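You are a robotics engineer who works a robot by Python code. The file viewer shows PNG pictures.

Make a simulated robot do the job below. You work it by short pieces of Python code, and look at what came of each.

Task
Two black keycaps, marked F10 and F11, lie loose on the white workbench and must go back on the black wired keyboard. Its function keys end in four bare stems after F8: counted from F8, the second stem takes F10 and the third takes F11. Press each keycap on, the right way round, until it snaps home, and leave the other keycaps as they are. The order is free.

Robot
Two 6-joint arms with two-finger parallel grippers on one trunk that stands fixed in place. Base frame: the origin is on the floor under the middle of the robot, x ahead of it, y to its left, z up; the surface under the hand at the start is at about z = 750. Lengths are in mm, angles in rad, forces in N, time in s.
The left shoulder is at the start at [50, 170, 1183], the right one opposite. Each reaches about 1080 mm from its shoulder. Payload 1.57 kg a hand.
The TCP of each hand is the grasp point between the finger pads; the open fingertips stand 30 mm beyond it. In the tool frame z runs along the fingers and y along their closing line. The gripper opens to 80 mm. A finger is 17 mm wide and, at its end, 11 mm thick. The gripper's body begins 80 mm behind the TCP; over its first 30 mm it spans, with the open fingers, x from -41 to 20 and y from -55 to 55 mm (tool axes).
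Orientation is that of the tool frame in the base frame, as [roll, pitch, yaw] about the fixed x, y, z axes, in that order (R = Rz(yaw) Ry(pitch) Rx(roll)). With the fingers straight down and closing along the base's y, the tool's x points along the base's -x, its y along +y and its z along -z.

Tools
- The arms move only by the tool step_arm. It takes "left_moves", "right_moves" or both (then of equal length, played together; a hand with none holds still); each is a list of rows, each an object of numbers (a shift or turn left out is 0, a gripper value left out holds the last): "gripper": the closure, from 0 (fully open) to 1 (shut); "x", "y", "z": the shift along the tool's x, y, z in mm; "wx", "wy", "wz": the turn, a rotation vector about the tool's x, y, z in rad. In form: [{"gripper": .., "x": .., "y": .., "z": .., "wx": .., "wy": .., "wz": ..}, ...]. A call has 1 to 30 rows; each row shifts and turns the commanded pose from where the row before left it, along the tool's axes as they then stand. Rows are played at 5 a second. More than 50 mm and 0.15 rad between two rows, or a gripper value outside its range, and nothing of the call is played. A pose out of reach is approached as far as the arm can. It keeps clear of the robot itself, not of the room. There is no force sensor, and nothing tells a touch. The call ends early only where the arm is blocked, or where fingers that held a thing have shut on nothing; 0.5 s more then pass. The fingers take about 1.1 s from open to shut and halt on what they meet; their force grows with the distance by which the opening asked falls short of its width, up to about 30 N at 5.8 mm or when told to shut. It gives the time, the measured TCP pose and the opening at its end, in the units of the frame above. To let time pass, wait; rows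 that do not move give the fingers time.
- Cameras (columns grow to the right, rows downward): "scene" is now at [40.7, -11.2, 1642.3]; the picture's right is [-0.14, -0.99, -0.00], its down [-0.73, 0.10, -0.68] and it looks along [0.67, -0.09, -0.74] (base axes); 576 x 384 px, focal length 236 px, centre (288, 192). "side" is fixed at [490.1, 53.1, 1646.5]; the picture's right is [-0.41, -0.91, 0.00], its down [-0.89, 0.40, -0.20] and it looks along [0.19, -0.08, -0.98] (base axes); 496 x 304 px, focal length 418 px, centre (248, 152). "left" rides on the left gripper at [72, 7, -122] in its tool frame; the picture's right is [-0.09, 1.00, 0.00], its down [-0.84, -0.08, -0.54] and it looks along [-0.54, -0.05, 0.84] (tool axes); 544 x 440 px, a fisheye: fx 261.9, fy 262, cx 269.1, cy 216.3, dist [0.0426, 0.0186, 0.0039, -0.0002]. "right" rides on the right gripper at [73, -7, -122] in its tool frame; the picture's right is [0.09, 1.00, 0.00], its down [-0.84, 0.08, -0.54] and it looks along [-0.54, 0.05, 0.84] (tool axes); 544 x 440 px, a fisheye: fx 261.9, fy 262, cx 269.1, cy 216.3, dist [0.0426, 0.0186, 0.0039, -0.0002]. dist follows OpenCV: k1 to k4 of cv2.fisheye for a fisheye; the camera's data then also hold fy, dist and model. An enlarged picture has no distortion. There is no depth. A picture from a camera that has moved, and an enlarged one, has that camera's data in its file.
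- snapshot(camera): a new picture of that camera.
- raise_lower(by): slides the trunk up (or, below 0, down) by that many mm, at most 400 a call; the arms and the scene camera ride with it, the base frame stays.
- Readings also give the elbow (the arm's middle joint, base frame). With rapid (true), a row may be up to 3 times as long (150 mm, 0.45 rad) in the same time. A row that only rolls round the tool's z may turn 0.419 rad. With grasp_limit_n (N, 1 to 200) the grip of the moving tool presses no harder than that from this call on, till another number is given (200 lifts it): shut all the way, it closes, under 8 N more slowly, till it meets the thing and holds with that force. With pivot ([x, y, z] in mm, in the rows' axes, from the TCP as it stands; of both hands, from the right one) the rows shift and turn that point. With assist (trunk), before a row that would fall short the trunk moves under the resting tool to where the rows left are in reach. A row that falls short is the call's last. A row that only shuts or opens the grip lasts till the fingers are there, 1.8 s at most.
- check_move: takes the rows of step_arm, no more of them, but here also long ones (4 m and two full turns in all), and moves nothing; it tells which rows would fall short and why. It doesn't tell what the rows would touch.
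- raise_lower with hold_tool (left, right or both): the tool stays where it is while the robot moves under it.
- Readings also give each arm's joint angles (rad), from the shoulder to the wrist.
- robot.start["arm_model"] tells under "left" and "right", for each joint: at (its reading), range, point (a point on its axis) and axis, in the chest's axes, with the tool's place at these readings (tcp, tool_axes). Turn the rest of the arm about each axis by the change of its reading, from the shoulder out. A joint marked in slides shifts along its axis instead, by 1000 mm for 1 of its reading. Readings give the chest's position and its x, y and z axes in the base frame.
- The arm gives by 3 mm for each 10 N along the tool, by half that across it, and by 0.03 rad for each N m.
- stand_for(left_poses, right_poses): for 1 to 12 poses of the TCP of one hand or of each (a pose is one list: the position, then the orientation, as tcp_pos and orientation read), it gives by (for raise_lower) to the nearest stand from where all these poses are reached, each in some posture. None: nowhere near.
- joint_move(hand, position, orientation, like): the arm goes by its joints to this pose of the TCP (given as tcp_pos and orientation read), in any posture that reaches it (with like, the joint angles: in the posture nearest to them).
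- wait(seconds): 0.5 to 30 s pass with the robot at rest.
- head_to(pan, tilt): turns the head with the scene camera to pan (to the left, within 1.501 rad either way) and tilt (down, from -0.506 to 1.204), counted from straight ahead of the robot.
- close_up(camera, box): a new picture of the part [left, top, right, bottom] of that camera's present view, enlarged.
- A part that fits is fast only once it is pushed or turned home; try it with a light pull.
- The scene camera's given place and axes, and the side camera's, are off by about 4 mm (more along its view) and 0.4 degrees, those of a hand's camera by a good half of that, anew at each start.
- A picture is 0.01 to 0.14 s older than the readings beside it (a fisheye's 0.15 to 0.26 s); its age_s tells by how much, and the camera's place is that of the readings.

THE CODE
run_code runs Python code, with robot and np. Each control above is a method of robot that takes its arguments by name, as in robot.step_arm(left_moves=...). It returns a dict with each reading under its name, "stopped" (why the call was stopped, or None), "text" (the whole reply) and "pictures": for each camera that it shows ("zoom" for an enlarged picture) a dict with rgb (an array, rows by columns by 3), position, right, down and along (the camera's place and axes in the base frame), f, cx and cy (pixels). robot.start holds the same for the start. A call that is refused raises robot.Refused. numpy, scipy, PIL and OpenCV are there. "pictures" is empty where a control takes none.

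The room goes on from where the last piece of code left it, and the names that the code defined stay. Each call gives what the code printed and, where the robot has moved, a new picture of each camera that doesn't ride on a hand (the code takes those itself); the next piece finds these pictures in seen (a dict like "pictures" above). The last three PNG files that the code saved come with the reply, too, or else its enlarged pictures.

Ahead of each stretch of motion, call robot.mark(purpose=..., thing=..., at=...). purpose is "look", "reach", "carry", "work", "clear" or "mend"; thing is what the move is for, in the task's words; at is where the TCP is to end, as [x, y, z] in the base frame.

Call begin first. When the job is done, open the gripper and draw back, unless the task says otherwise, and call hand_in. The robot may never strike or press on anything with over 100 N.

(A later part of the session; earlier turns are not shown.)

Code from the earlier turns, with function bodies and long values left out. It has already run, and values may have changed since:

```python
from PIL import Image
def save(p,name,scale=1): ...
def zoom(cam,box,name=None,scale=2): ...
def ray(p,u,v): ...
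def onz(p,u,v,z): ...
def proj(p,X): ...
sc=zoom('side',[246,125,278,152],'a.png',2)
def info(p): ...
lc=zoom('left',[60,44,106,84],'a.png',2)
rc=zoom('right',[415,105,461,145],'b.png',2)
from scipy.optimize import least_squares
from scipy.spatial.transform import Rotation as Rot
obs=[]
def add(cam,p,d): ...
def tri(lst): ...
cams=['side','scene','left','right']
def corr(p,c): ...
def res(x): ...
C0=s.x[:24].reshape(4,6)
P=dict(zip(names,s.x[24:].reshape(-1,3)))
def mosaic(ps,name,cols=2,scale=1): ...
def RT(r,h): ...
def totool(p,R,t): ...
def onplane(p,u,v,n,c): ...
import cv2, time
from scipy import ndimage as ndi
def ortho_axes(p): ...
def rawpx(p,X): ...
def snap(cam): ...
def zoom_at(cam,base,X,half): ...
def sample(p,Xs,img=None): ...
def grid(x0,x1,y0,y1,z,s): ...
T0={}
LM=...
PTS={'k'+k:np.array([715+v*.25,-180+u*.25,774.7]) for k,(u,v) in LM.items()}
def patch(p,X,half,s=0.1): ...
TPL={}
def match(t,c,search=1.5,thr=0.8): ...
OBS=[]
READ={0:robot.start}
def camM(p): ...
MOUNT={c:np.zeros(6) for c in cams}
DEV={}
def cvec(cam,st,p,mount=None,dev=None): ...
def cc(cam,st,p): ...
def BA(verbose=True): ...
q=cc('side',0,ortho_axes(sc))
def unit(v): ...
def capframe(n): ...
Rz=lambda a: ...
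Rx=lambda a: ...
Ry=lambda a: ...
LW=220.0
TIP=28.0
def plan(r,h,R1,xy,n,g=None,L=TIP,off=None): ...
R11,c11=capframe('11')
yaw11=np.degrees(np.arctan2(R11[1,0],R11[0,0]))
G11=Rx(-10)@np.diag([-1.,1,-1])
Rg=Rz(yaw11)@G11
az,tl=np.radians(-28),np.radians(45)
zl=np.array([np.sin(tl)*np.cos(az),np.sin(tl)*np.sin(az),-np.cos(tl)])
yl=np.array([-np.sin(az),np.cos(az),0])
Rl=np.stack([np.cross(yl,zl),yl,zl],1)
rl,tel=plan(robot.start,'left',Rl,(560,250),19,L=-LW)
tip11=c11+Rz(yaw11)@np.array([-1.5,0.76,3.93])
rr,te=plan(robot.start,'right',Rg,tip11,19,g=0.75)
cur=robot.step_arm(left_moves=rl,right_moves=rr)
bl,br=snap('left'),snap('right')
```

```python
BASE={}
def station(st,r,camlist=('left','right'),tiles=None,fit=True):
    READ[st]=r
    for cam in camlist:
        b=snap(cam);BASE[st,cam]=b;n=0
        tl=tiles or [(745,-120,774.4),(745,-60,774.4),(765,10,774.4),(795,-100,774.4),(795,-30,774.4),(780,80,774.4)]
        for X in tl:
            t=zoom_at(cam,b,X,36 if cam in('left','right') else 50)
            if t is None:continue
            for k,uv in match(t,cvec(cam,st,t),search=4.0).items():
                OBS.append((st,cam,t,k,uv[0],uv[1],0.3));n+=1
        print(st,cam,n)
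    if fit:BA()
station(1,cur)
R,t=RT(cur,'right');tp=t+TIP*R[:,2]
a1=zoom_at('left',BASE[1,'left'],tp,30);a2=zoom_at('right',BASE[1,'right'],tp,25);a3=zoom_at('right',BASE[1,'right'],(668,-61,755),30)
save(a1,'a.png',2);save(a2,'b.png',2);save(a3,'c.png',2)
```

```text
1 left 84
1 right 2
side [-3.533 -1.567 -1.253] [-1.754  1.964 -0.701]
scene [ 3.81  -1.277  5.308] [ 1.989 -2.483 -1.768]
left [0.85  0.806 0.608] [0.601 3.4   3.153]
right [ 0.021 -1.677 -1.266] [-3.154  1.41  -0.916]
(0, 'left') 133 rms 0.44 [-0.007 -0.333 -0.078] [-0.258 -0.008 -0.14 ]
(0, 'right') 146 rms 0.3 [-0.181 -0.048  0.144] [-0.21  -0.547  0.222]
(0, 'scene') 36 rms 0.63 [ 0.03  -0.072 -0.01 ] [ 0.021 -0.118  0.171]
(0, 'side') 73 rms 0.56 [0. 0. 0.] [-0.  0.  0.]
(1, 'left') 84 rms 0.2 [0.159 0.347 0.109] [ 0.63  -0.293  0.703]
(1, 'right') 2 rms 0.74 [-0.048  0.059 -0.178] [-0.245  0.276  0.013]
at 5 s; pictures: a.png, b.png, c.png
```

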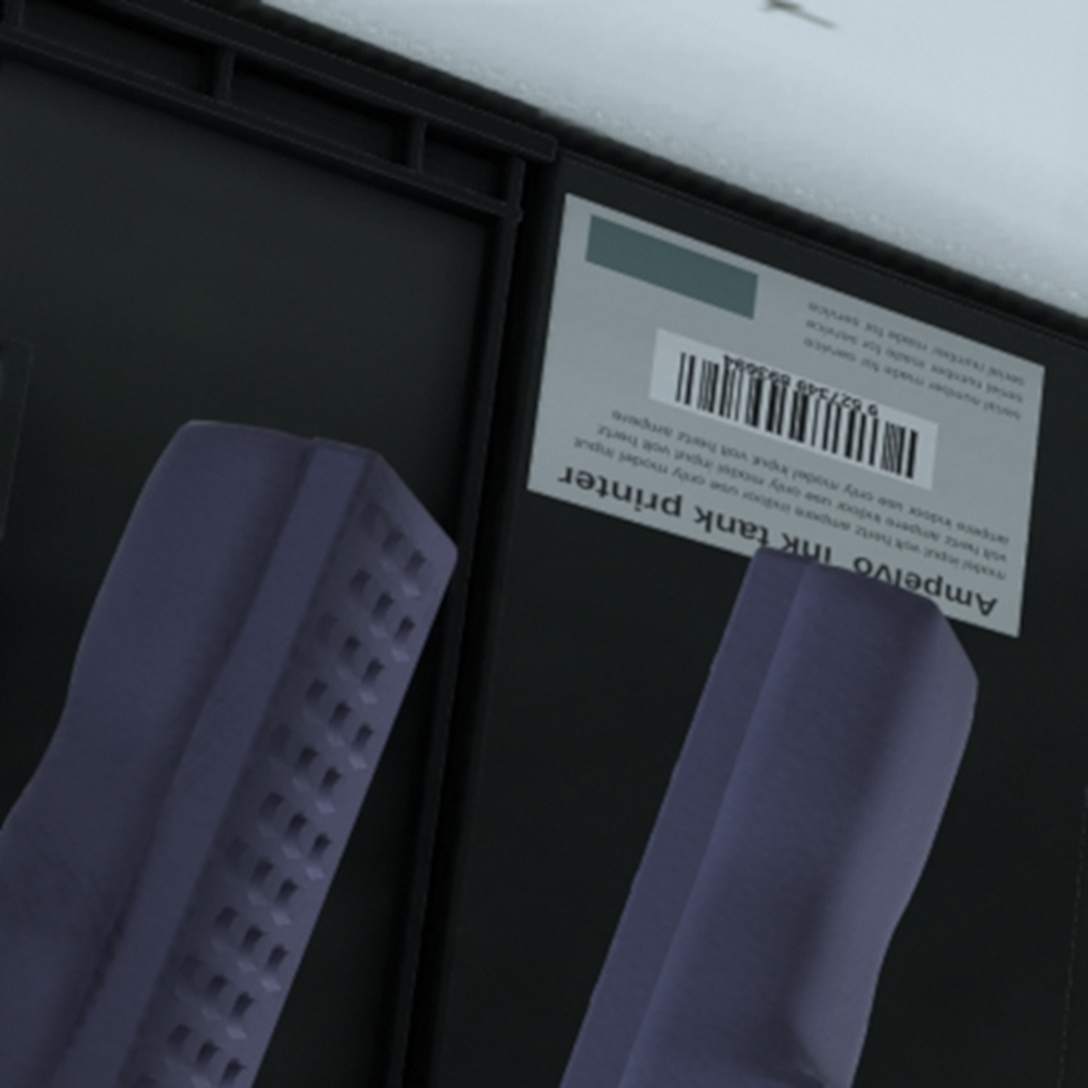

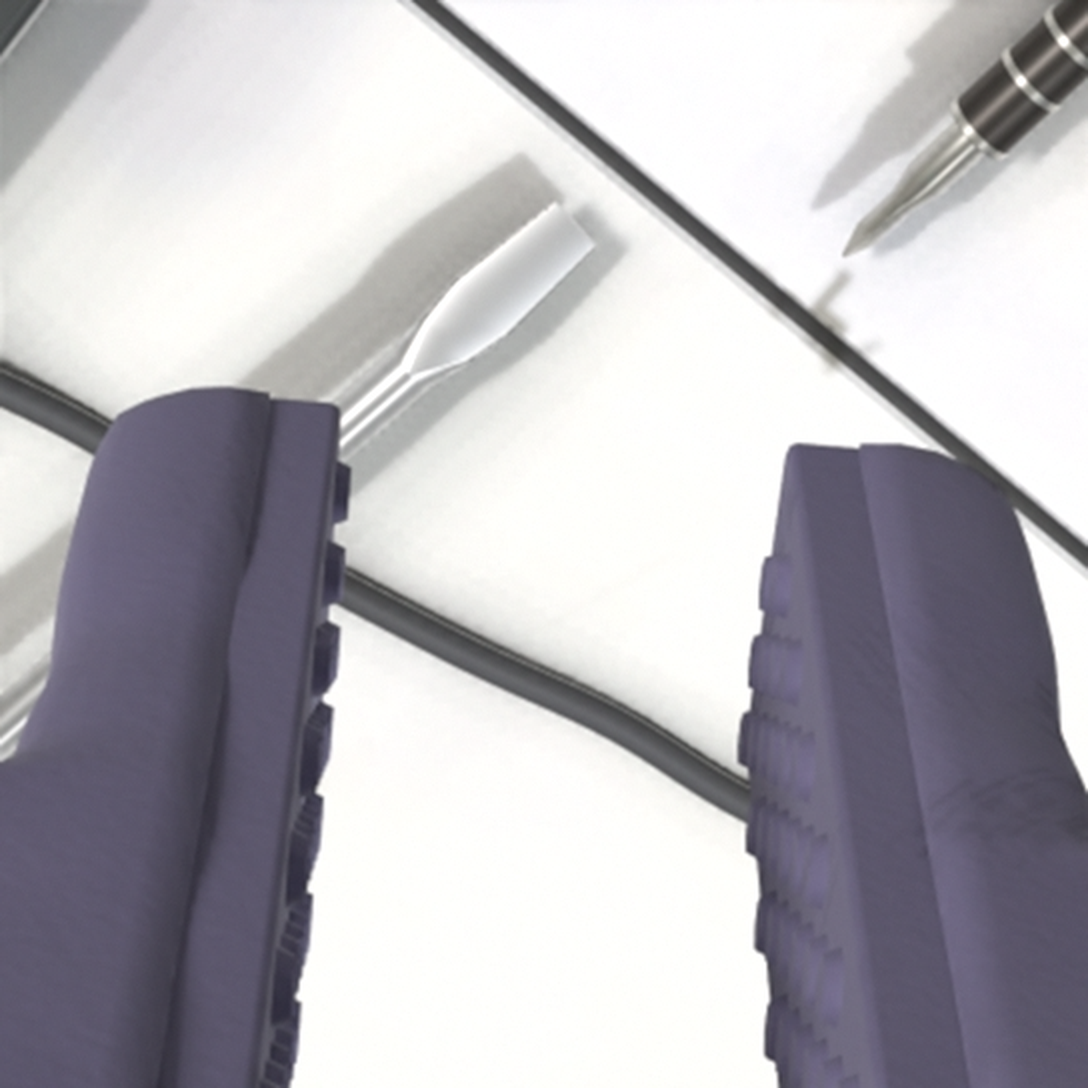

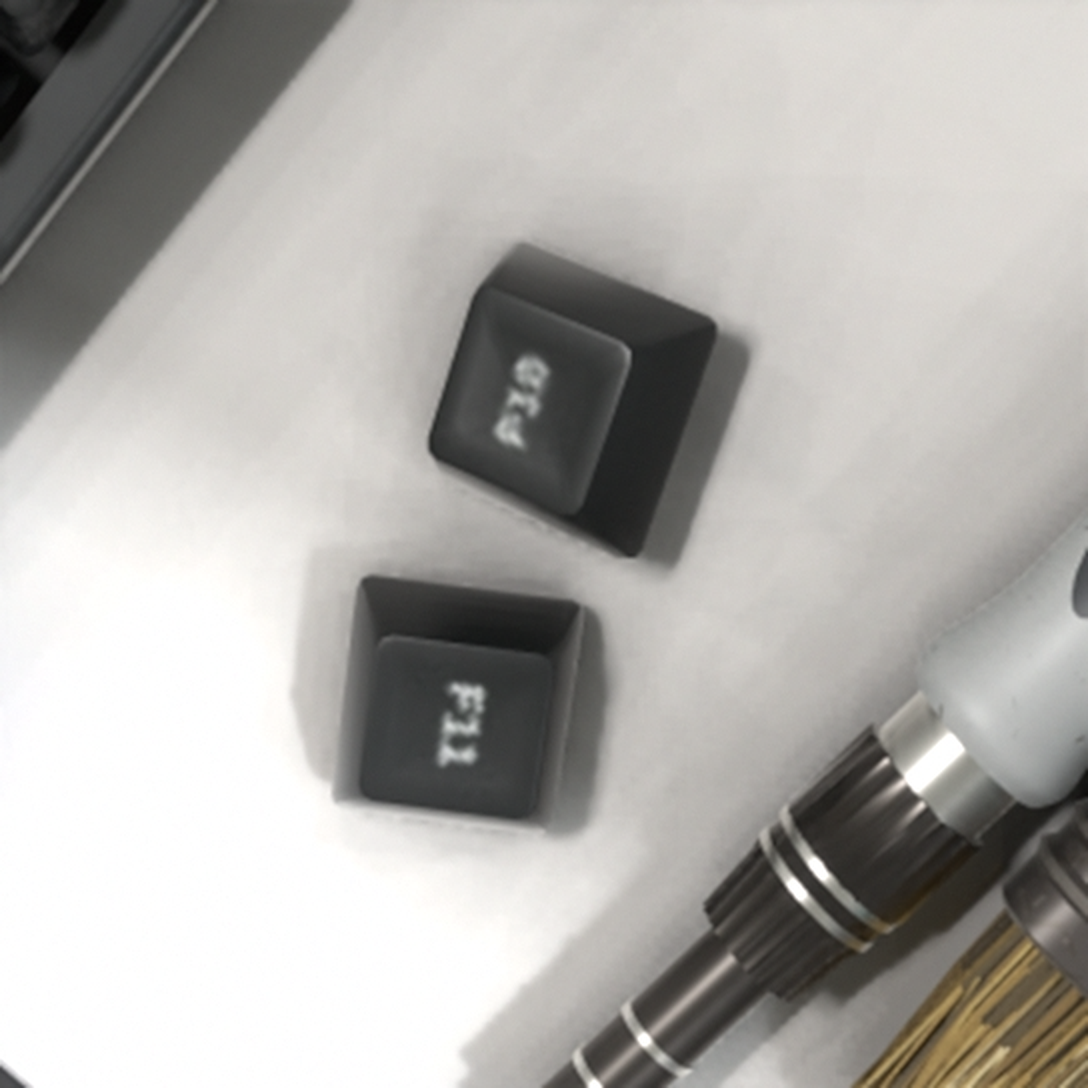

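```python
OBS=[o for o in OBS if (o[0],o[1])!=(1,'right')]
station(1,cur,('right',))
A1=totool(cc('left',1,a1),R,t);A2=totool(cc('right',1,a2),R,t)
# +y finger: +x corner seen in both
X=tri([(A1,460/2,548/2),(A2,789/2,443/2)]);print(X,proj(A1,X)*2,proj(A2,X)*2)
print('+y,-x',onplane(A1,378/2,451/2,[0,1,0],X[1]),onplane(A1,378/2,451/2,[0,0,1],X[2]))
print('-y,-x',onplane(A1,757/2,546/2,[0,0,1],X[2]))
print('-y,+x',onplane(A2,340/2,405/2,[0,0,1],X[2]))
print(R.T@(PTS['11bBL']-t))
A3=cc('right',1,a3)
for k in('11bBL','11bTL','11bBR','10bBL','10bBR'):print(k,proj(A3,PTS[k])*2)
for u,v in((705,905),(760,835),(875,725),(622,1010)):print(onz(A3,u/2,v/2,757))
```

```text
1 right 2
side [-3.543 -1.558 -1.247] [-1.741  1.972 -0.707]
scene [ 3.795 -1.275  5.318] [ 1.996 -2.475 -1.782]
left [0.855 0.805 0.606] [0.593 3.393 3.139]
right [ 0.036 -1.668 -1.277] [-3.159  1.372 -0.914]
(0, 'left') 133 rms 0.44 [-0.006 -0.332 -0.078] [-0.264 -0.004 -0.146]
(0, 'right') 146 rms 0.3 [-0.18  -0.048  0.142] [-0.208 -0.544  0.244]
(0, 'scene') 36 rms 0.63 [ 0.03  -0.072 -0.01 ] [ 0.02  -0.119  0.171]
(0, 'side') 73 rms 0.56 [0. 0. 0.] [-0.  0.  0.]
(1, 'left') 84 rms 0.2 [0.159 0.347 0.108] [ 0.625 -0.297  0.711]
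(1, 'right') 2 rms 0.73 [-0.049  0.058 -0.175] [-0.233  0.275 -0.012]
[ 7.867  9.169 30.465] [419.098 542.422] [746.793 423.494]
+y,-x [-2.376  9.169 32.746] [-8.572  6.729 30.465]
-y,-x [ -7.882 -14.252  30.465]
-y,+x [ 7.099 -9.913 30.465]
[  7.964  21.293 214.161]
11bBL [313.992 523.807]
11bTL [541.829 551.041]
11bBR [288.228 751.167]
10bBL [592.957 507.023]
10bBR [675.931 264.265]
[640.35  -51.859 757.   ]
[640.838 -58.676 757.   ]
[639.925 -70.495 757.   ]
[639.628 -41.318 757.   ]
at 5 s; pictures: 104_zoom.png, 105_zoom.png, 106_zoom.png
```

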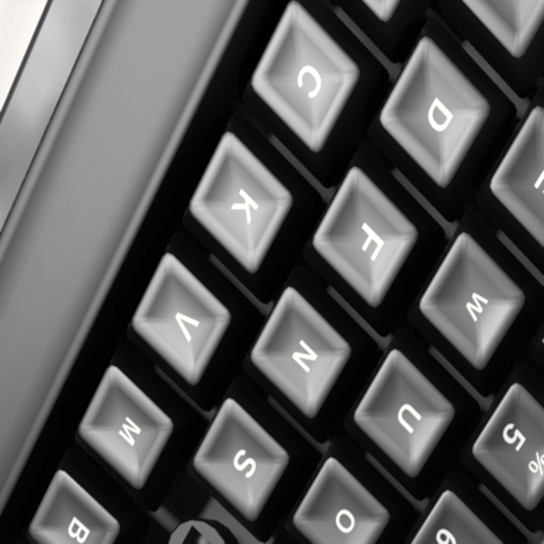

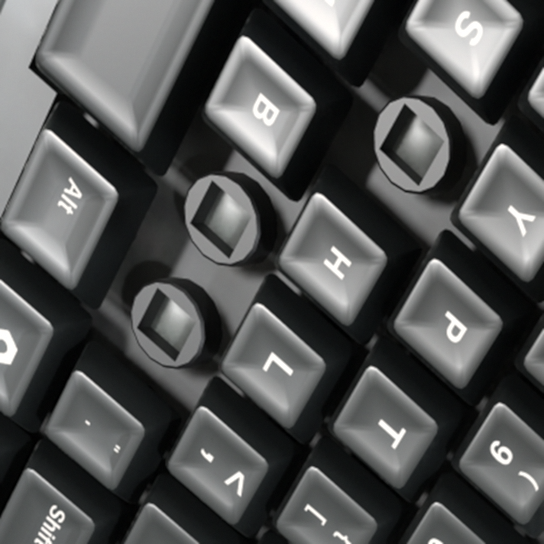

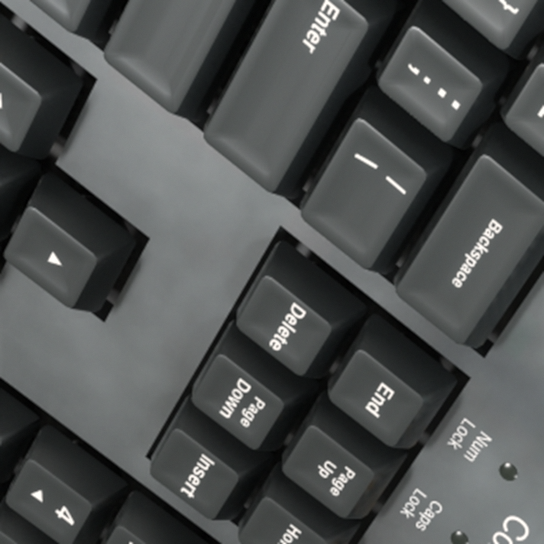

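```python
OBS=[o for o in OBS if (o[0],o[1])!=(1,'right')]
def man(st,cam,p,d,s=2,sig=1.3):
    for k,(u,v) in d.items():OBS.append((st,cam,p,k,u/s,v/s,sig))
man(1,'right',a3,{'11bBL':(360,574),'11bTL':(587,601),'11bBR':(332,801),'11bTR':(547,830),'10bBL':(636,561),'10bBR':(720,320),'10bTR':(519,239)})
PTS['f1']=t+R@np.array([8,10,29.]);man(1,'left',a1,{'f1':(460,548)});man(1,'right',a2,{'f1':(789,443)})
BA(False)
station(1,cur,('right',))
A1=totool(cc('left',1,a1),R,t);A2=totool(cc('right',1,a2),R,t)
X=tri([(A1,460/2,548/2),(A2,789/2,443/2)]);print(X,proj(A1,X)*2,proj(A2,X)*2)
print('+y,-x',onplane(A1,378/2,451/2,[0,1,0],X[1]),onplane(A1,378/2,451/2,[0,0,1],X[2]))
print('-y,-x',onplane(A1,757/2,546/2,[0,0,1],X[2]))
print('-y,+x',onplane(A2,340/2,405/2,[0,0,1],X[2]))
A3=cc('right',1,a3)
for u,v in((705,905),(760,835),(875,725),(622,1010)):print(onz(A3,u/2,v/2,757))
print(capframe('11')[1],PTS['kF8'],np.linalg.norm(PTS['k0']-PTS['k2'])/8)
save(a3,'a.png',0.5)
```

```text
1 right 43
side [-3.432  0.558 -1.867] [-1.117  3.76   1.409]
scene [ 2.521 -0.09   3.223] [ 1.639 -0.029 -0.876]
left [-0.048 -0.19  -0.241] [0.188 1.411 3.612]
right [-0.543 -3.49  -3.74 ] [-1.903 -1.071  0.082]
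(0, 'left') 133 rms 0.45 [-0.245 -0.214 -0.486] [ 0.361  0.217 -0.935]
(0, 'right') 146 rms 0.33 [ 0.046  0.105 -0.333] [-0.275 -0.679 -0.128]
(0, 'scene') 36 rms 0.63 [ 0.009 -0.046 -0.014] [-0.049 -0.089  0.038]
(0, 'side') 73 rms 0.57 [0. 0. 0.] [-0.  0. -0.]
(1, 'left') 85 rms 0.2 [-0.059  0.272  0.506] [-0.376 -0.066  0.501]
(1, 'right') 51 rms 0.37 [ 0.239 -0.177  0.319] [-0.396 -0.055 -0.039]
[ 9.42  10.019 31.264] [458.89  547.847] [787.862 442.473]
+y,-x [-6.444 10.019 31.25 ] [-6.407 10.034 31.264]
-y,-x [ -5.698 -11.164  31.264]
-y,+x [  9.471 -11.419  31.264]
[643.294 -53.595 757.   ]
[643.767 -60.445 757.   ]
[642.823 -72.32  757.   ]
[642.593 -43.001 757.   ]
[668.303 -51.381 752.004] [730.945 -39.874 773.96 ] 19.11597967807843
at 5 s; pictures: a.png
```

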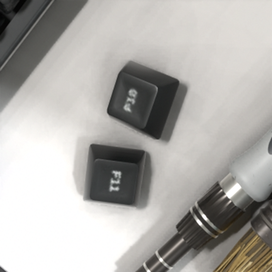

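```python
TIPV=np.array([1.6,-0.7,31.26])
def toolpose(st):
    R,t=RT(READ[st],'right');d=DEV[st,'right'];b=BASE[st,'right'];dR=Rot.from_rotvec(d[3:]).as_matrix()
    return dR@R, b['position']+d[:3]+dR@(t-b['position'])
def campose(st,cam='right'):
    q=cc(cam,st,ortho_axes(BASE[st,cam]));return camM(q),q['position']
Rc,pc=campose(1);Rt,_=toolpose(1)
R_ct=Rc.T@Rt; p_ct=Rc.T@(t+R@TIPV-pc)
def tippose(st):
    Rc,pc=campose(st);return Rc@R_ct,pc+Rc@p_ct
print(tippose(1))
R11,c11=capframe('11');print(c11+Rz(yaw11)@np.array([-1.5,0.76,3.93]))
cur=robot.raise_lower(by=-163);print(cur['text'])
station(2,cur)
print(tippose(2))
Rt,tp=tippose(2)
b1=zoom_at('left',BASE[2,'left'],(670,-52,763),30);b2=zoom_at('right',BASE[2,'right'],(670,-52,763),28)
save(b1,'a.png',2);save(b2,'b.png',2)
```

```text
(array([[ 0.541, -0.828,  0.146],
       [-0.841, -0.533,  0.094],
       [-0.001, -0.174, -0.985]]), array([670.895, -53.108, 936.335]))
[668.479 -53.053 755.934]
t: 7.5
left_tcp_pos: [698.1, 176.5, 864.5]
left_orientation: [-3.14, 0.784, 2.66]
left_grip_width: 80.1
left_joint angles: [0.152, 0.0, 0.045, 0.07, 0.536, -0.967, -0.806]
left_elbow: [463.0, 232.2, 1022.4]
right_tcp_pos: [665.7, -55.3, 803.3]
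right_orientation: [-2.967, 0.001, -0.999]
right_grip_width: 19.5
right_joint angles: [-0.159, 0.0, 0.084, 0.106, 0.072, -1.412, -1.986]
right_elbow: [530.6, -93.8, 1023.1]
trunk travel left (down, up): [-525.0, 445.0]
chest position: [1.1, 0.5, 1020.2]
chest axes: [[1.0, 0.0, -0.0004], [0.0, 1.0, -0.0002], [0.0004, 0.0002, 1.0]]
head pan, tilt: [-0.138, 0.829]
2 left 69
2 right 44
side [-3.356  0.422  0.391] [-1.234  3.614 -0.036]
scene [ 2.954 -0.207  5.919] [ 1.321 -0.783 -1.992]
left [-0.198 -0.792  0.5  ] [0.368 2.287 2.756]
right [ 0.108 -3.301 -2.547] [-1.34  -0.698 -0.697]
(0, 'left') 133 rms 0.46 [-0.324 -0.404 -0.376] [ 0.017  0.609 -0.683]
(0, 'right') 146 rms 0.34 [-0.044  0.116 -0.152] [-0.331 -0.787  0.4  ]
(0, 'scene') 36 rms 0.63 [ 0.021 -0.056 -0.025] [-0.057 -0.069  0.114]
(0, 'side') 73 rms 0.57 [ 0.  0. -0.] [-0.  0. -0.]
(1, 'left') 85 rms 0.21 [-0.516 -0.028  0.549] [ 0.078 -0.018  0.92 ]
(1, 'right') 51 rms 0.4 [ 1.016 -0.079  0.43 ] [-0.128 -0.25   0.591]
(2, 'left') 69 rms 0.34 [ 0.668  0.395 -0.106] [-0.342 -0.523 -0.189]
(2, 'right') 44 rms 0.25 [-0.834 -0.002 -0.314] [-0.392  0.154 -1.048]
(array([[ 0.542, -0.828,  0.145],
       [-0.84 , -0.534,  0.095],
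       [-0.001, -0.174, -0.985]]), array([670.965, -53.639, 772.587]))
at 8 s; pictures: scene, side, a.png, b.png
```

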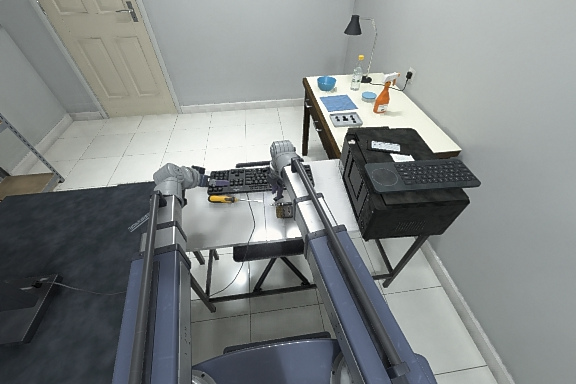

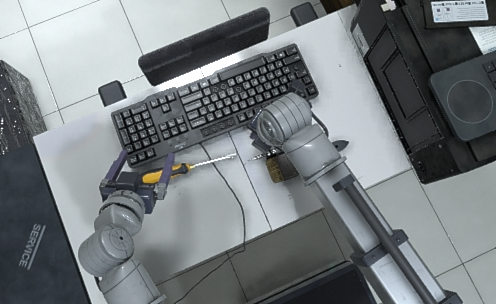

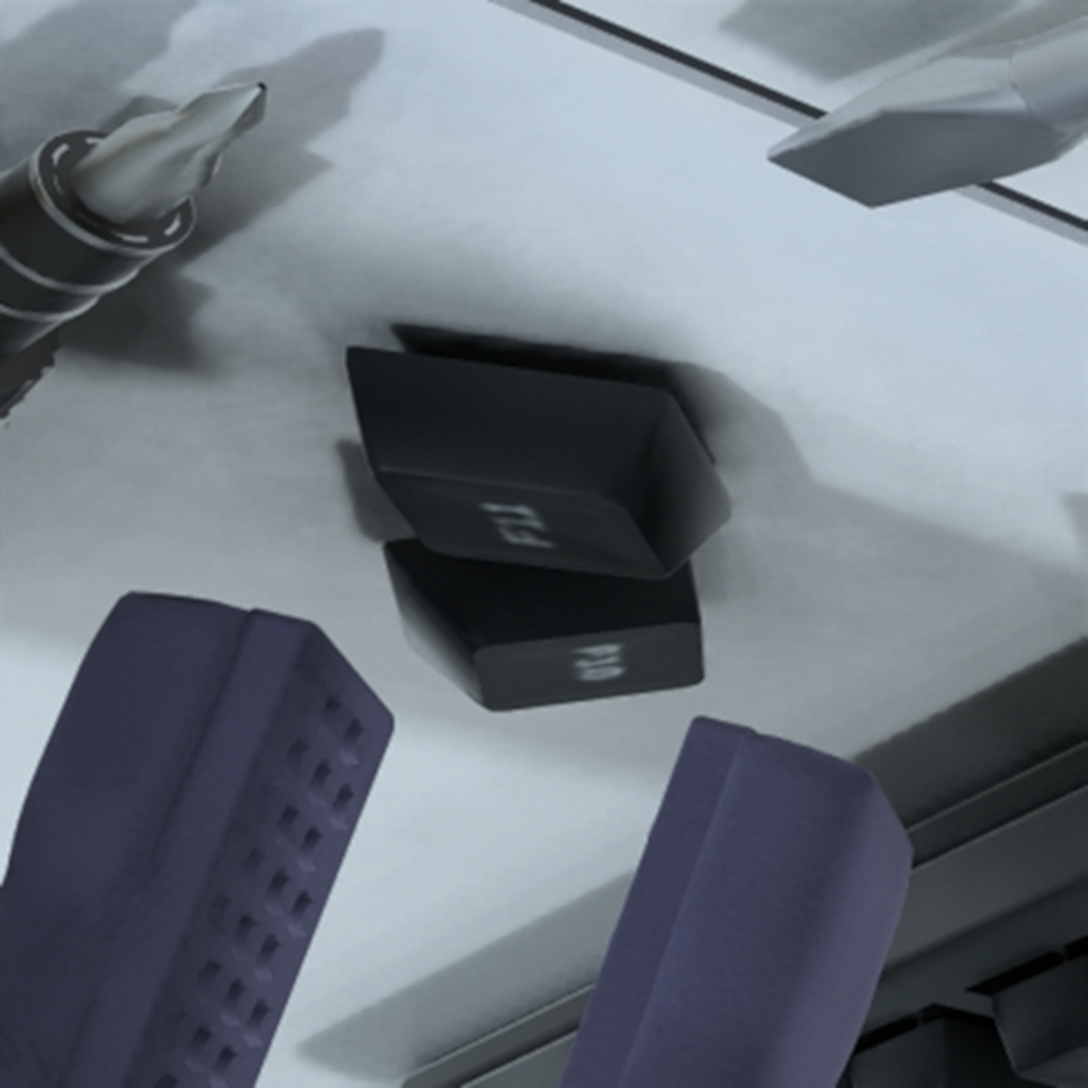

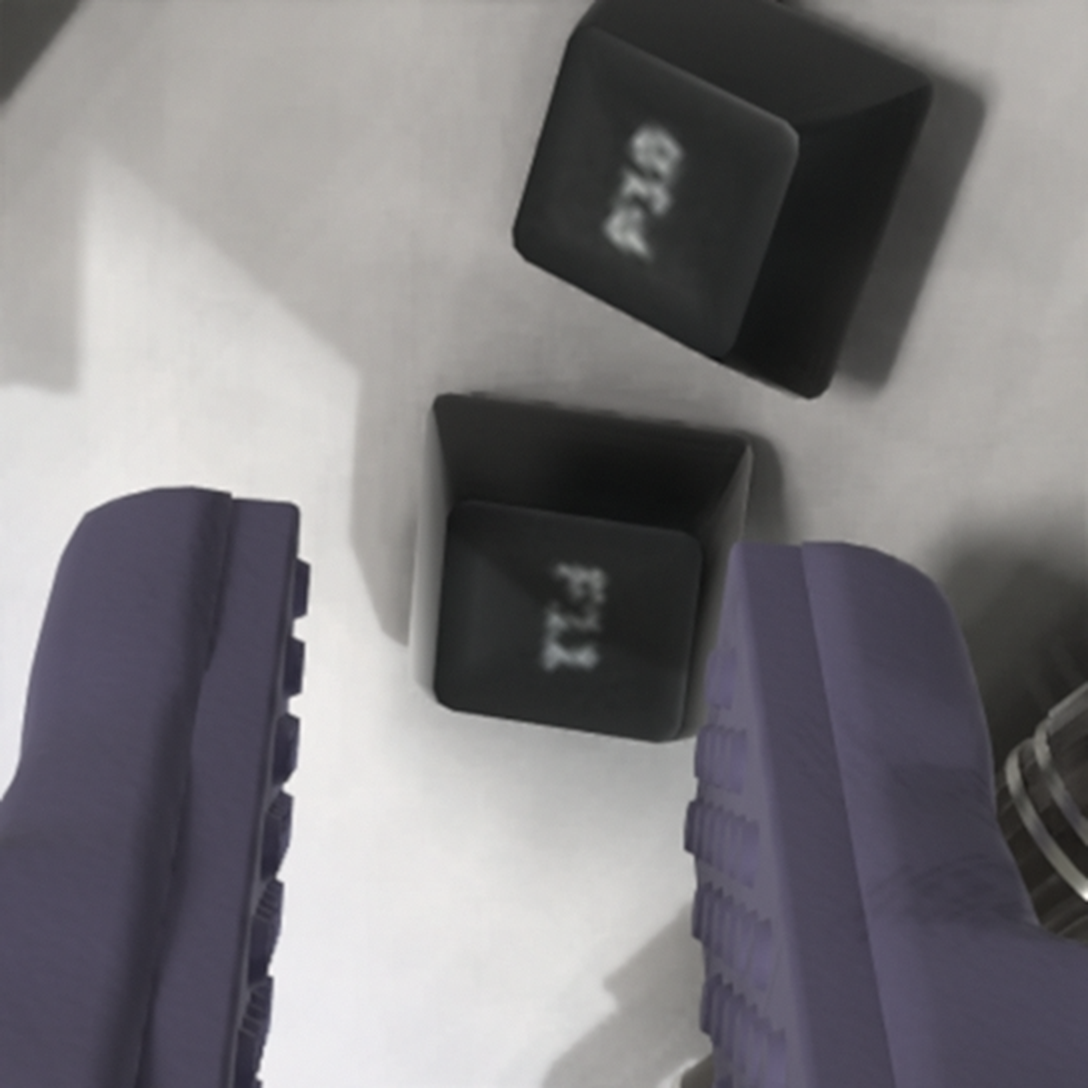

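```python
import inspect
man(2,'left',b1,{'11bTR':(346,345),'11bBR':(668,388),'11bBL':(735,522),'11tTR':(370,470),'11tBR':(612,497),'11tBL':(668,580),'11tTL':(428,550),'10tBL':(474,647),'10tTL':(702,621),'10tTR':(705,683),'10tBR':(484,713),'10bBL':(382,541),'f2':(397,721)})
man(2,'right',b2,{'11bBL':(433,392),'11bTL':(753,434),'11tBL':(450,497),'11tTL':(706,532),'11tTR':(682,745),'11tBR':(434,707),'10bBL':(825,404),'10bBR':(936,83),'10tBR':(803,127),'10tBL':(732,363),'10tTL':(509,253),'10tTR':(576,20),'f2':(730,541)})
PTS['f2']=tp+Rt@np.array([8,10.7,0]);BA()
Rt,tp=tippose(2)
B1=totool(cc('left',2,b1),Rt,tp);B2=totool(cc('right',2,b2),Rt,tp)
X=tri([(B1,397/2,721/2),(B2,730/2,541/2)]);print(X,proj(B1,X)*2,proj(B2,X)*2)
print('+y,-x',onplane(B1,314/2,621/2,[0,1,0],X[1]),onplane(B1,314/2,621/2,[0,0,1],X[2]))
print('-y,-x',onplane(B1,696/2,715/2,[0,0,1],X[2]))
print('-y,+x',onplane(B2,301/2,504/2,[0,0,1],X[2]))
from scipy.spatial import ConvexHull
SH=np.array([9.0,9.0,6.1,7.55,6.1,7.7,0.8,1.5]) # base x, base y, top x, top T, top B, height, r base, r top
def rrect(x,yT,yB,r,z,n=5):
    o=[]
    for cx,cy,a0 in((x-r,yT-r,0),(-x+r,yT-r,90),(-x+r,-yB+r,180),(x-r,-yB+r,270)):
        for a in np.radians(a0+np.linspace(0,90,n)):o.append((cx+r*np.cos(a),cy+r*np.sin(a),z))
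    return np.array(o)
def capverts(sh): return np.vstack([rrect(sh[0],sh[1],sh[1],sh[6],0),rrect(sh[2],sh[3],sh[4],sh[7],sh[5])])
def overlay(q,polys,name,scale=2,gamma=0.6,crop=None):
    a=(255*(q['rgb']/255.)**gamma).astype('uint8');a=cv2.resize(a,None,fx=scale,fy=scale,interpolation=cv2.INTER_CUBIC)
    for Xs,col in polys:
        uv=(proj(q,Xs)*scale-.5)*16;cv2.polylines(a,[np.round(uv).astype('int32')],True,col,1,cv2.LINE_AA,4)
    if name:Image.fromarray(a).save(name)
    return {'rgb':a}
def cappolys(R,c,col=(255,60,60)):
    V=capverts(SH)@R.T+c;return [(V[:20],col),(V[20:],col)]
def fingerboxes(R,p,w,m=0.0):
    out=[]
    for s in(1,-1):
        out.append(np.array([(x,s*y,z) for x in(-8.3-m,8.3+m) for y in(w/2-m,w/2+12.5+m) for z in(m,-60)])@R.T+p)
    return out
def inside(poly,uv):
    h=ConvexHull(poly);return (uv@h.equations[:,:2].T+h.equations[:,2]).max(1)<0
def edgeobs(q,R,c,sh,occ=(),rng=5,minc=0.05):
    V=capverts(sh)@R.T+c;uv=proj(q,V);hv=ConvexHull(uv).vertices
    g=q['rgb'].astype('float32').mean(2);g=ndi.gaussian_filter(g,0.7);out=[]
    for i,j in zip(hv,np.roll(hv,-1)):
        e=uv[j]-uv[i];L=np.linalg.norm(e)
        if L<1.5:continue
        n=np.array([e[1],-e[0]])/L;m=max(1,int(L/3));ts=(np.arange(m)+.5)/m;ps=uv[i]+ts[:,None]*e
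        bad=np.zeros(m,bool)
        for O in occ:bad|=inside(proj(q,O),ps)
        for t_,p_,b_ in zip(ts,ps,bad):
            if b_ or p_.min()<8 or p_[0]>g.shape[1]-8 or p_[1]>g.shape[0]-8:continue
            ss_=np.arange(-rng,rng+.01,.25);pp=p_+ss_[:,None]*n-.5
            pr_=sum(ndi.map_coordinates(g,[pp[:,1]+k*e[1]/L,pp[:,0]+k*e[0]/L],order=1) for k in(-1,0,1))/3
            d=ndi.gaussian_filter1d(pr_,2.5,order=1)*4;k=d.argmax()
            if k in(0,len(d)-1) or d[k]<minc*(pr_[k]+20):continue
            out.append((i,j,t_,*(p_+ss_[k]*n),*n))
    return np.array(out)
def eres(q,R,c,sh,E):
    uv=proj(q,capverts(sh)@R.T+c);i=E[:,0].astype(int);j=E[:,1].astype(int)
    p_=uv[i]+E[:,2:3]*(uv[j]-uv[i]);return ((p_-E[:,3:5])*E[:,5:7]).sum(1)
def grow(R,c,m=0.5):
    V=capverts(SH);V=V+m*np.sign(V-[0,0,4]);return V@R.T+c
POSE={n:list(capframe(n)) for n in('11','10')}
views=[cc('left',0,ortho_axes(lc)),cc('right',0,ortho_axes(rc)),cc('side',0,ortho_axes(sc)),cc('right',1,a3),cc('left',2,b1),cc('right',2,b2)]
for it in range(3):
    EE=[]
    for vi,q in enumerate(views):
        for ni,n in enumerate(('11','10')):
            occ=[grow(*POSE['10' if n=='11' else '11'])]+(fingerboxes(Rt,tp,19.5,.5) if vi>=4 else [])
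            EE.append((q,ni,edgeobs(q,*POSE[n],SH,occ,rng=4 if it==0 else 3)))
    def f(x,parts=False):
        r=[eres(q,Rot.from_rotvec(x[6*ni+3:6*ni+6]).as_matrix()@POSE[('11','10')[ni]][0],POSE[('11','10')[ni]][1]+x[6*ni:6*ni+3],x[12:],E) for q,ni,E in EE]
        return r if parts else np.concatenate(r)
    s=least_squares(f,np.r_[np.zeros(12),SH],loss='cauchy',f_scale=.5);rr_=f(s.x,True);SH=s.x[12:]
    for ni,n in enumerate(('11','10')):POSE[n]=[Rot.from_rotvec(s.x[6*ni+3:6*ni+6]).as_matrix()@POSE[n][0],POSE[n][1]+s.x[6*ni:6*ni+3]]
print(SH,[(len(r),np.median(np.abs(r)).round(2)) for r in rr_])
eul=lambda R:np.degrees(Rot.from_matrix(R).as_euler('ZXY'))
for n in POSE:print(n,POSE[n][1],eul(POSE[n][0]))
print(tp)
overlay(views[4],cappolys(*POSE['11'])+cappolys(*POSE['10']),'a.png');_=overlay(views[5],cappolys(*POSE['11'])+cappolys(*POSE['10']),'b.png')
```

```text
side [-3.295  0.307  0.305] [-1.381  3.546 -0.092]
scene [ 3.24  -0.046  5.767] [ 1.454 -1.03  -1.977]
left [-0.176 -0.829  0.511] [0.292 2.237 2.757]
right [ 0.083 -3.306 -2.571] [-1.442 -0.6   -0.649]
(0, 'left') 133 rms 0.49 [-0.318 -0.4   -0.354] [ 0.03   0.668 -0.632]
(0, 'right') 146 rms 0.4 [-0.052  0.119 -0.174] [-0.391 -0.757  0.43 ]
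(0, 'scene') 36 rms 0.64 [ 0.017 -0.061 -0.027] [-0.047 -0.078  0.123]
(0, 'side') 73 rms 0.6 [ 0.  0. -0.] [-0.  0. -0.]
(1, 'left') 85 rms 0.21 [-0.54  -0.02   0.552] [ 0.079 -0.019  0.945]
(1, 'right') 51 rms 0.39 [ 1.012 -0.083  0.431] [-0.098 -0.296  0.602]
(2, 'left') 82 rms 0.52 [ 0.701  0.38  -0.131] [-0.354 -0.595 -0.268]
(2, 'right') 57 rms 0.54 [-0.835  0.009 -0.292] [-0.422  0.293 -1.078]
[ 7.837 10.632 -0.148] [398.321 721.182] [731.308 541.608]
+y,-x [-8.612 10.632 -0.158] [-8.585 10.643 -0.148]
-y,-x [ -8.183 -10.752  -0.148]
-y,+x [  7.972 -10.658  -0.148]
[ 8.893  8.86   6.491  7.694  6.419  7.821 -0.363  1.306] [(159, np.float64(0.4)), (154, np.float64(0.22)), (152, np.float64(0.22)), (133, np.float64(0.16)), (108, np.float64(0.31)), (108, np.float64(0.55)), (132, np.float64(1.09)), (157, np.float64(0.3)), (69, np.float64(0.89)), (82, np.float64(0.32)), (117, np.float64(0.39)), (174, np.float64(0.48))]
11 [668.392 -51.258 751.596] [123.141  -0.411   0.189]
10 [675.858 -74.479 752.492] [-67.91  -24.085   0.112]
[670.949 -53.631 772.636]
at 8 s; pictures: a.png, b.png
```

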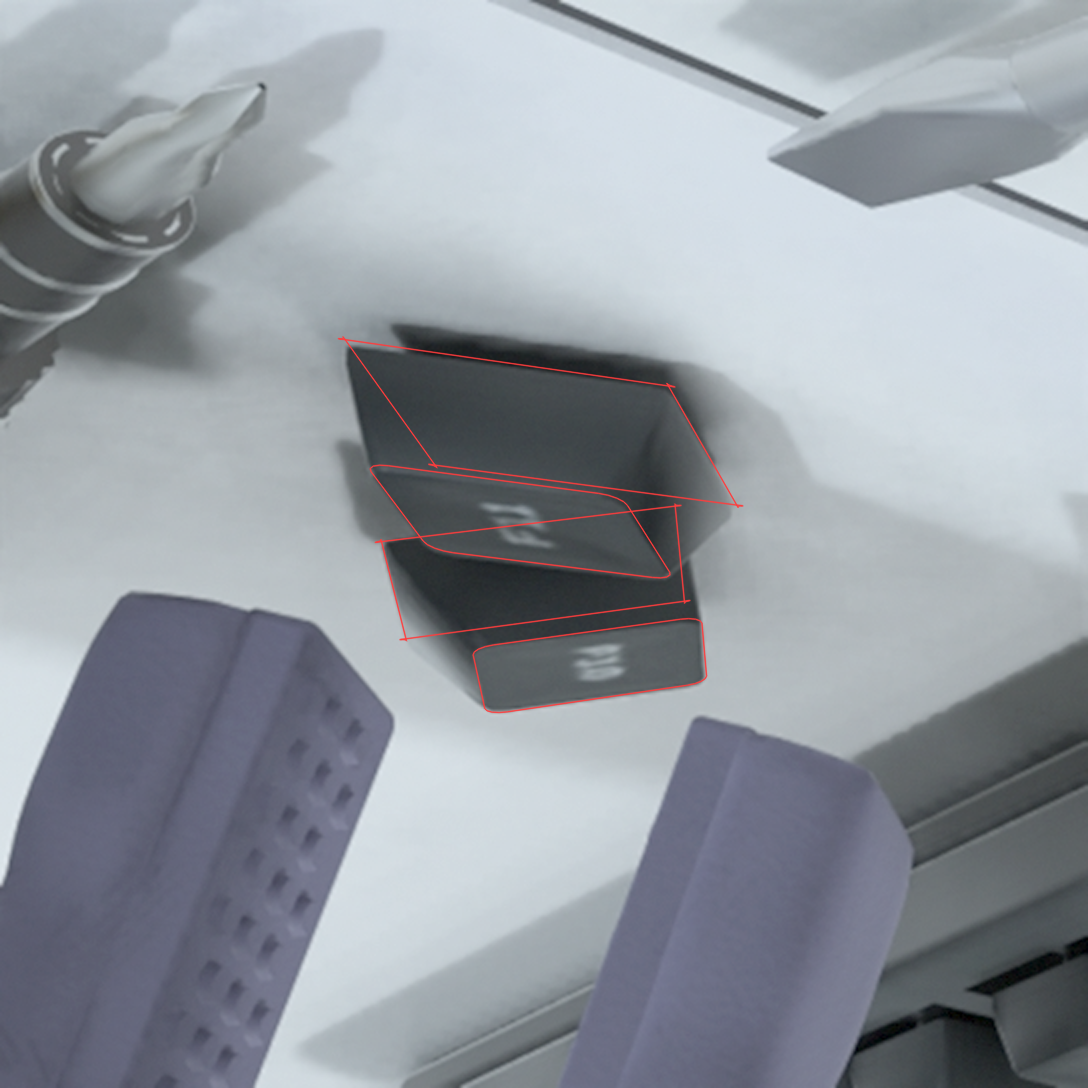

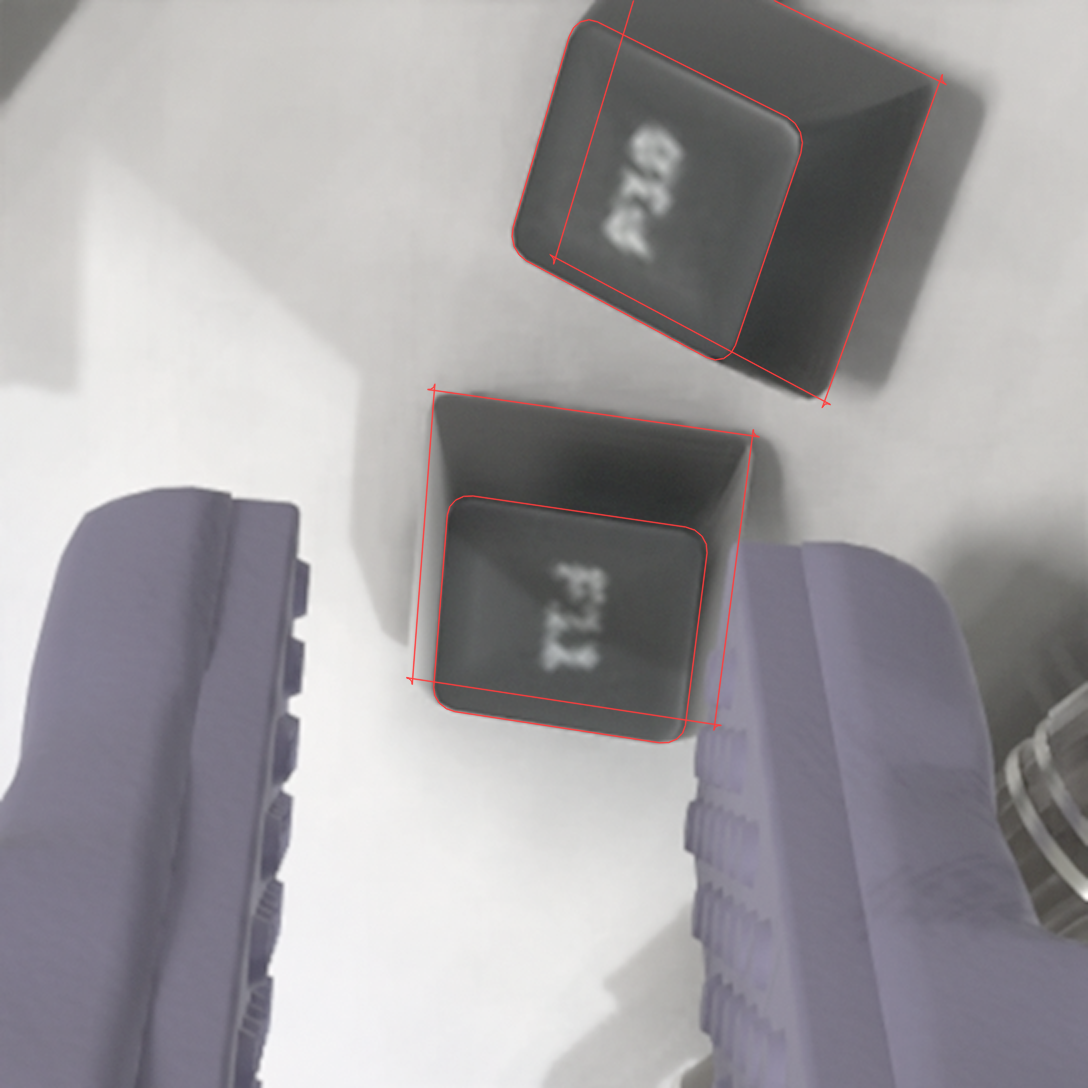

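```python
def capverts(sh):
    b=sh[8]
    return np.vstack([rrect(sh[0],sh[1],sh[1],sh[6],0),rrect(sh[2],sh[3],sh[4],sh[7],sh[5]),rrect((sh[0]+sh[2])/2+b,(sh[1]+sh[3])/2+b,(sh[1]+sh[4])/2+b,(sh[6]+sh[7])/2,sh[5]/2)])
SH=np.array([8.95,8.95,6.2,7.6,6.2,7.7,0.8,1.3,0.15]);SH0=SH.copy()
POSE={n:list(capframe(n)) for n in('11','10')}
for it in range(4):
    EE=[]
    for vi,q in enumerate(views):
        for ni,n in enumerate(('11','10')):
            if vi==2 or (vi==3 and ni==0):continue
            occ=[grow(*POSE['10' if n=='11' else '11'])]+(fingerboxes(Rt,tp,19.5,.5) if vi>=4 else [])
            EE.append((q,ni,edgeobs(q,*POSE[n],SH,occ,rng=3 if it==0 else 2)))
    def f(x,parts=False):
        r=[eres(q,Rot.from_rotvec(x[6*ni+3:6*ni+6]).as_matrix()@POSE[('11','10')[ni]][0],POSE[('11','10')[ni]][1]+x[6*ni:6*ni+3],x[12:],E) for q,ni,E in EE]
        return r if parts else np.concatenate(r+[(x[12:]-SH0)/.3])
    s=least_squares(f,np.r_[np.zeros(12),SH],loss='soft_l1',f_scale=.4);rr_=f(s.x,True);SH=s.x[12:]
    for ni,n in enumerate(('11','10')):POSE[n]=[Rot.from_rotvec(s.x[6*ni+3:6*ni+6]).as_matrix()@POSE[n][0],POSE[n][1]+s.x[6*ni:6*ni+3]]
print(SH,[(len(r),float(np.median(np.abs(r)).round(2))) for r in rr_])
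for n in POSE:print(n,POSE[n][1],eul(POSE[n][0]))
def gripfb(hB,lean):
    wB=SH[1]+(SH[4]-SH[1])*hB/SH[5];k=(SH[1]-SH[3])/SH[5];tn=np.tan(np.radians(lean))
    hT=(hB-(wB+SH[1])*tn)/(1-k*tn);wT=SH[1]-k*hT
    return np.array([0,(wT-wB)/2,(hB+hT)/2]),np.hypot(wB+wT,hB-hT),hT
gp,gw,hT=gripfb(5.0,10);print(gp,gw,hT)
yaw11=eul(POSE['11'][0])[0]
tgt=POSE['11'][1]+Rz(yaw11)@(gp+[-1.3,0,0]);print(tgt,tp,tgt-tp,Rz(yaw11).T@(tgt-tp),eul(Rt@np.diag([-1,1,-1])))
overlay(views[4],cappolys(*POSE['11'])+cappolys(*POSE['10']),'a.png');_=overlay(views[5],cappolys(*POSE['11'])+cappolys(*POSE['10']),'b.png')
```

```text
[8.961 8.864 6.441 7.637 6.347 7.843 0.721 1.385 0.225] [(158, 0.3), (154, 0.26), (134, 0.2), (129, 0.46), (153, 0.26), (57, 0.51), (83, 0.27), (107, 0.32), (173, 0.25)]
11 [668.316 -51.303 751.656] [123.379   0.819   0.141]
10 [675.878 -74.451 752.536] [-67.941 -24.24    0.069]
[0.    0.629 3.609] 16.020336115152382 2.2180978279920778
[668.506 -52.735 755.265] [670.949 -53.631 772.636] [ -2.442   0.896 -17.371] [  2.092   1.546 -17.371] [122.825  -9.979  -0.043]
at 8 s; pictures: a.png, b.png
```

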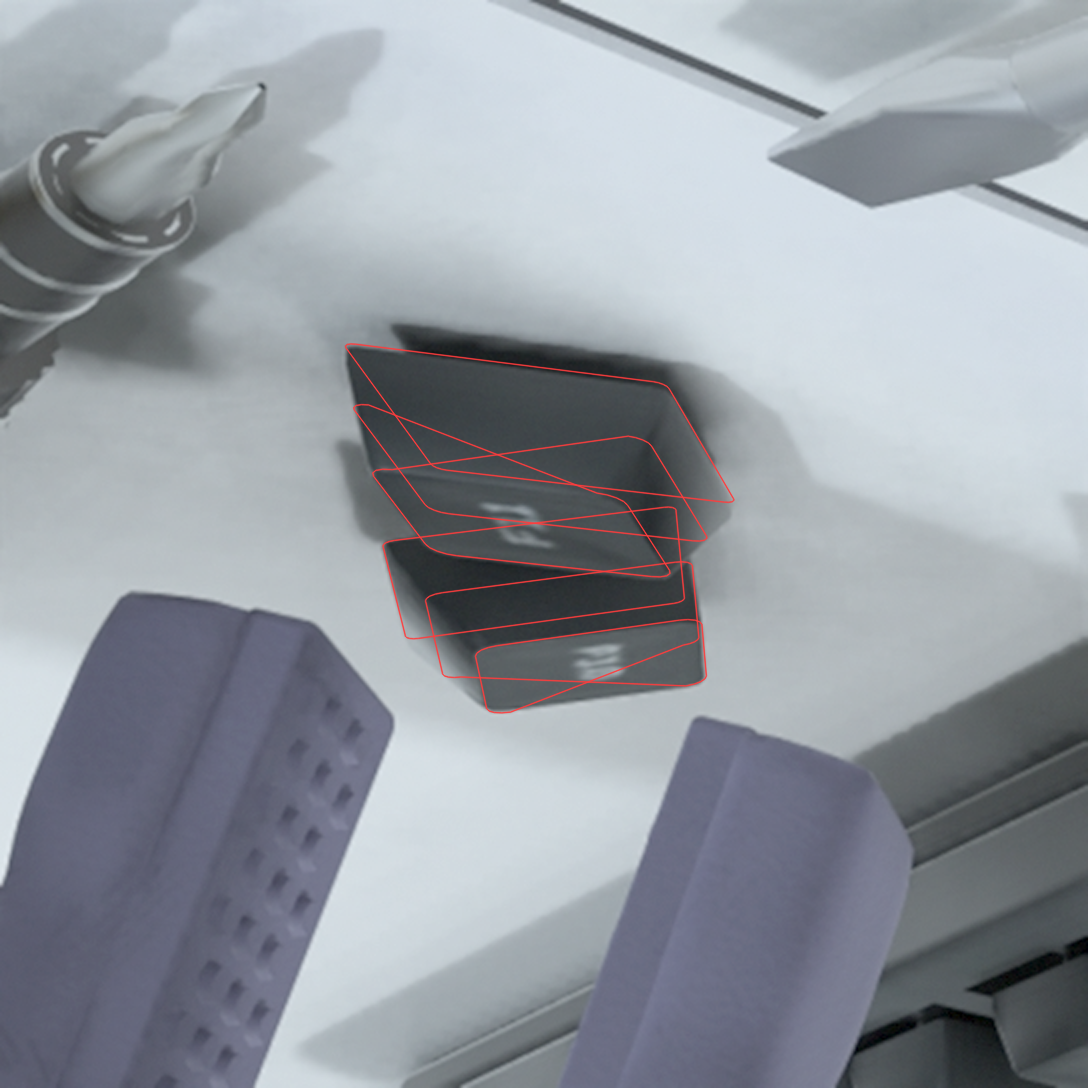

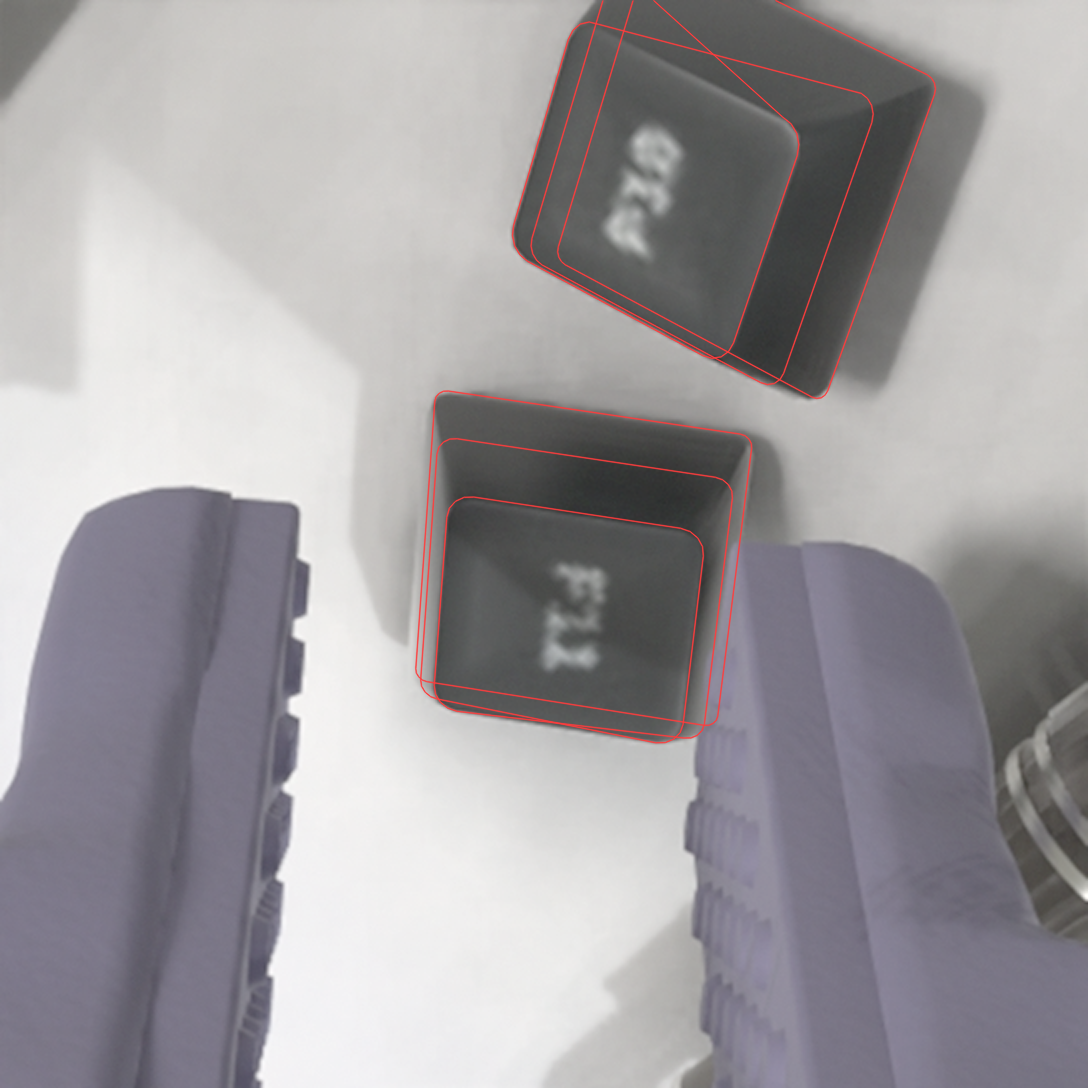

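```python
def cappolys(R,c,col=(255,60,60)):
    V=capverts(SH)@R.T+c;return [(V[:20],col),(V[20:40],col)]
p_ct=p_ct+R_ct@np.array([-0.25,-0.03,-0.12])
def pnp(st,cam):
    oo=[o for o in OBS if (o[0],o[1])==(st,cam) and o[3][0]=='k']
    def f(d):
        r=[(proj(corr(o[2],cvec(cam,st,o[2],None,d)),PTS[o[3]])-o[4:6])/o[6] for o in oo]
        return np.concatenate(r+[d/np.array([1.5]*3+[.004]*3)])
    s=least_squares(f,DEV.get((st,cam),np.zeros(6)),loss='soft_l1',x_scale=[1,1,1,.003,.003,.003]);DEV[st,cam]=s.x
    return len(oo),float(np.median(np.abs(s.fun[:-6])).round(2)) if oo else None,s.x[:3],s.x[3:]*1000
ST=2
def quick(r,camlist=('right',),tiles=None):
    global ST
    ST+=1;st=ST;READ[st]=r
    for cam in camlist:
        b=snap(cam);BASE[st,cam]=b
        for X in tiles or [(745,-120,774),(745,-60,774),(765,10,774),(795,-100,774),(795,-30,774),(780,80,774)]:
            t=zoom_at(cam,b,X,36)
            if t is None:continue
            for k,uv in match(t,cvec(cam,st,t),search=4.0).items():OBS.append((st,cam,{a:v for a,v in t.items() if a not in('rgb','gray')},k,uv[0],uv[1],0.3))
        print(st,cam,pnp(st,cam))
    Rt,tp=tippose(st);print('tip',tp,eul(Rt@np.diag([-1,1,-1])),'tcp',r['right_tcp_pos'],'w',r['right_grip_width'],'trunk',r['trunk travel left (down, up)'],'t',r['t'],r['stopped'])
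    return Rt,tp
def nudge(dxy,dR=np.eye(3),n=1,g=None,off=None,**kw):
    R0,t0=RT(cur,'right');o=TIPV if off is None else off
    rows,_=plan(cur,'right',dR@R0,(t0+R0@o)[:2]+np.asarray(dxy)[:2],n,g=g,off=o)
    return robot.step_arm(right_moves=rows,**kw)
Rt,tp=tippose(2);print(tgt-tp)
cur=nudge(tgt-tp,Rz(0.4))
Rt,tp=quick(cur);print(Rz(yaw11).T@(tgt-tp))
save(a3,'a.png',0.3)
```

```text
[ -2.314   0.682 -17.494]
3 right (44, 0.17, array([ 1.043,  0.27 , -0.089]), array([-0.122, -0.537, -2.3  ]))
tip [669.72  -52.984 772.891] [123.166  -9.886  -0.013] tcp [665.4, -54.3, 803.2] w 19.5 trunk [-525.0, 445.0] t 8.1 None
[  0.876   0.876 -17.626]
at 8 s; pictures: scene, side, a.png
```

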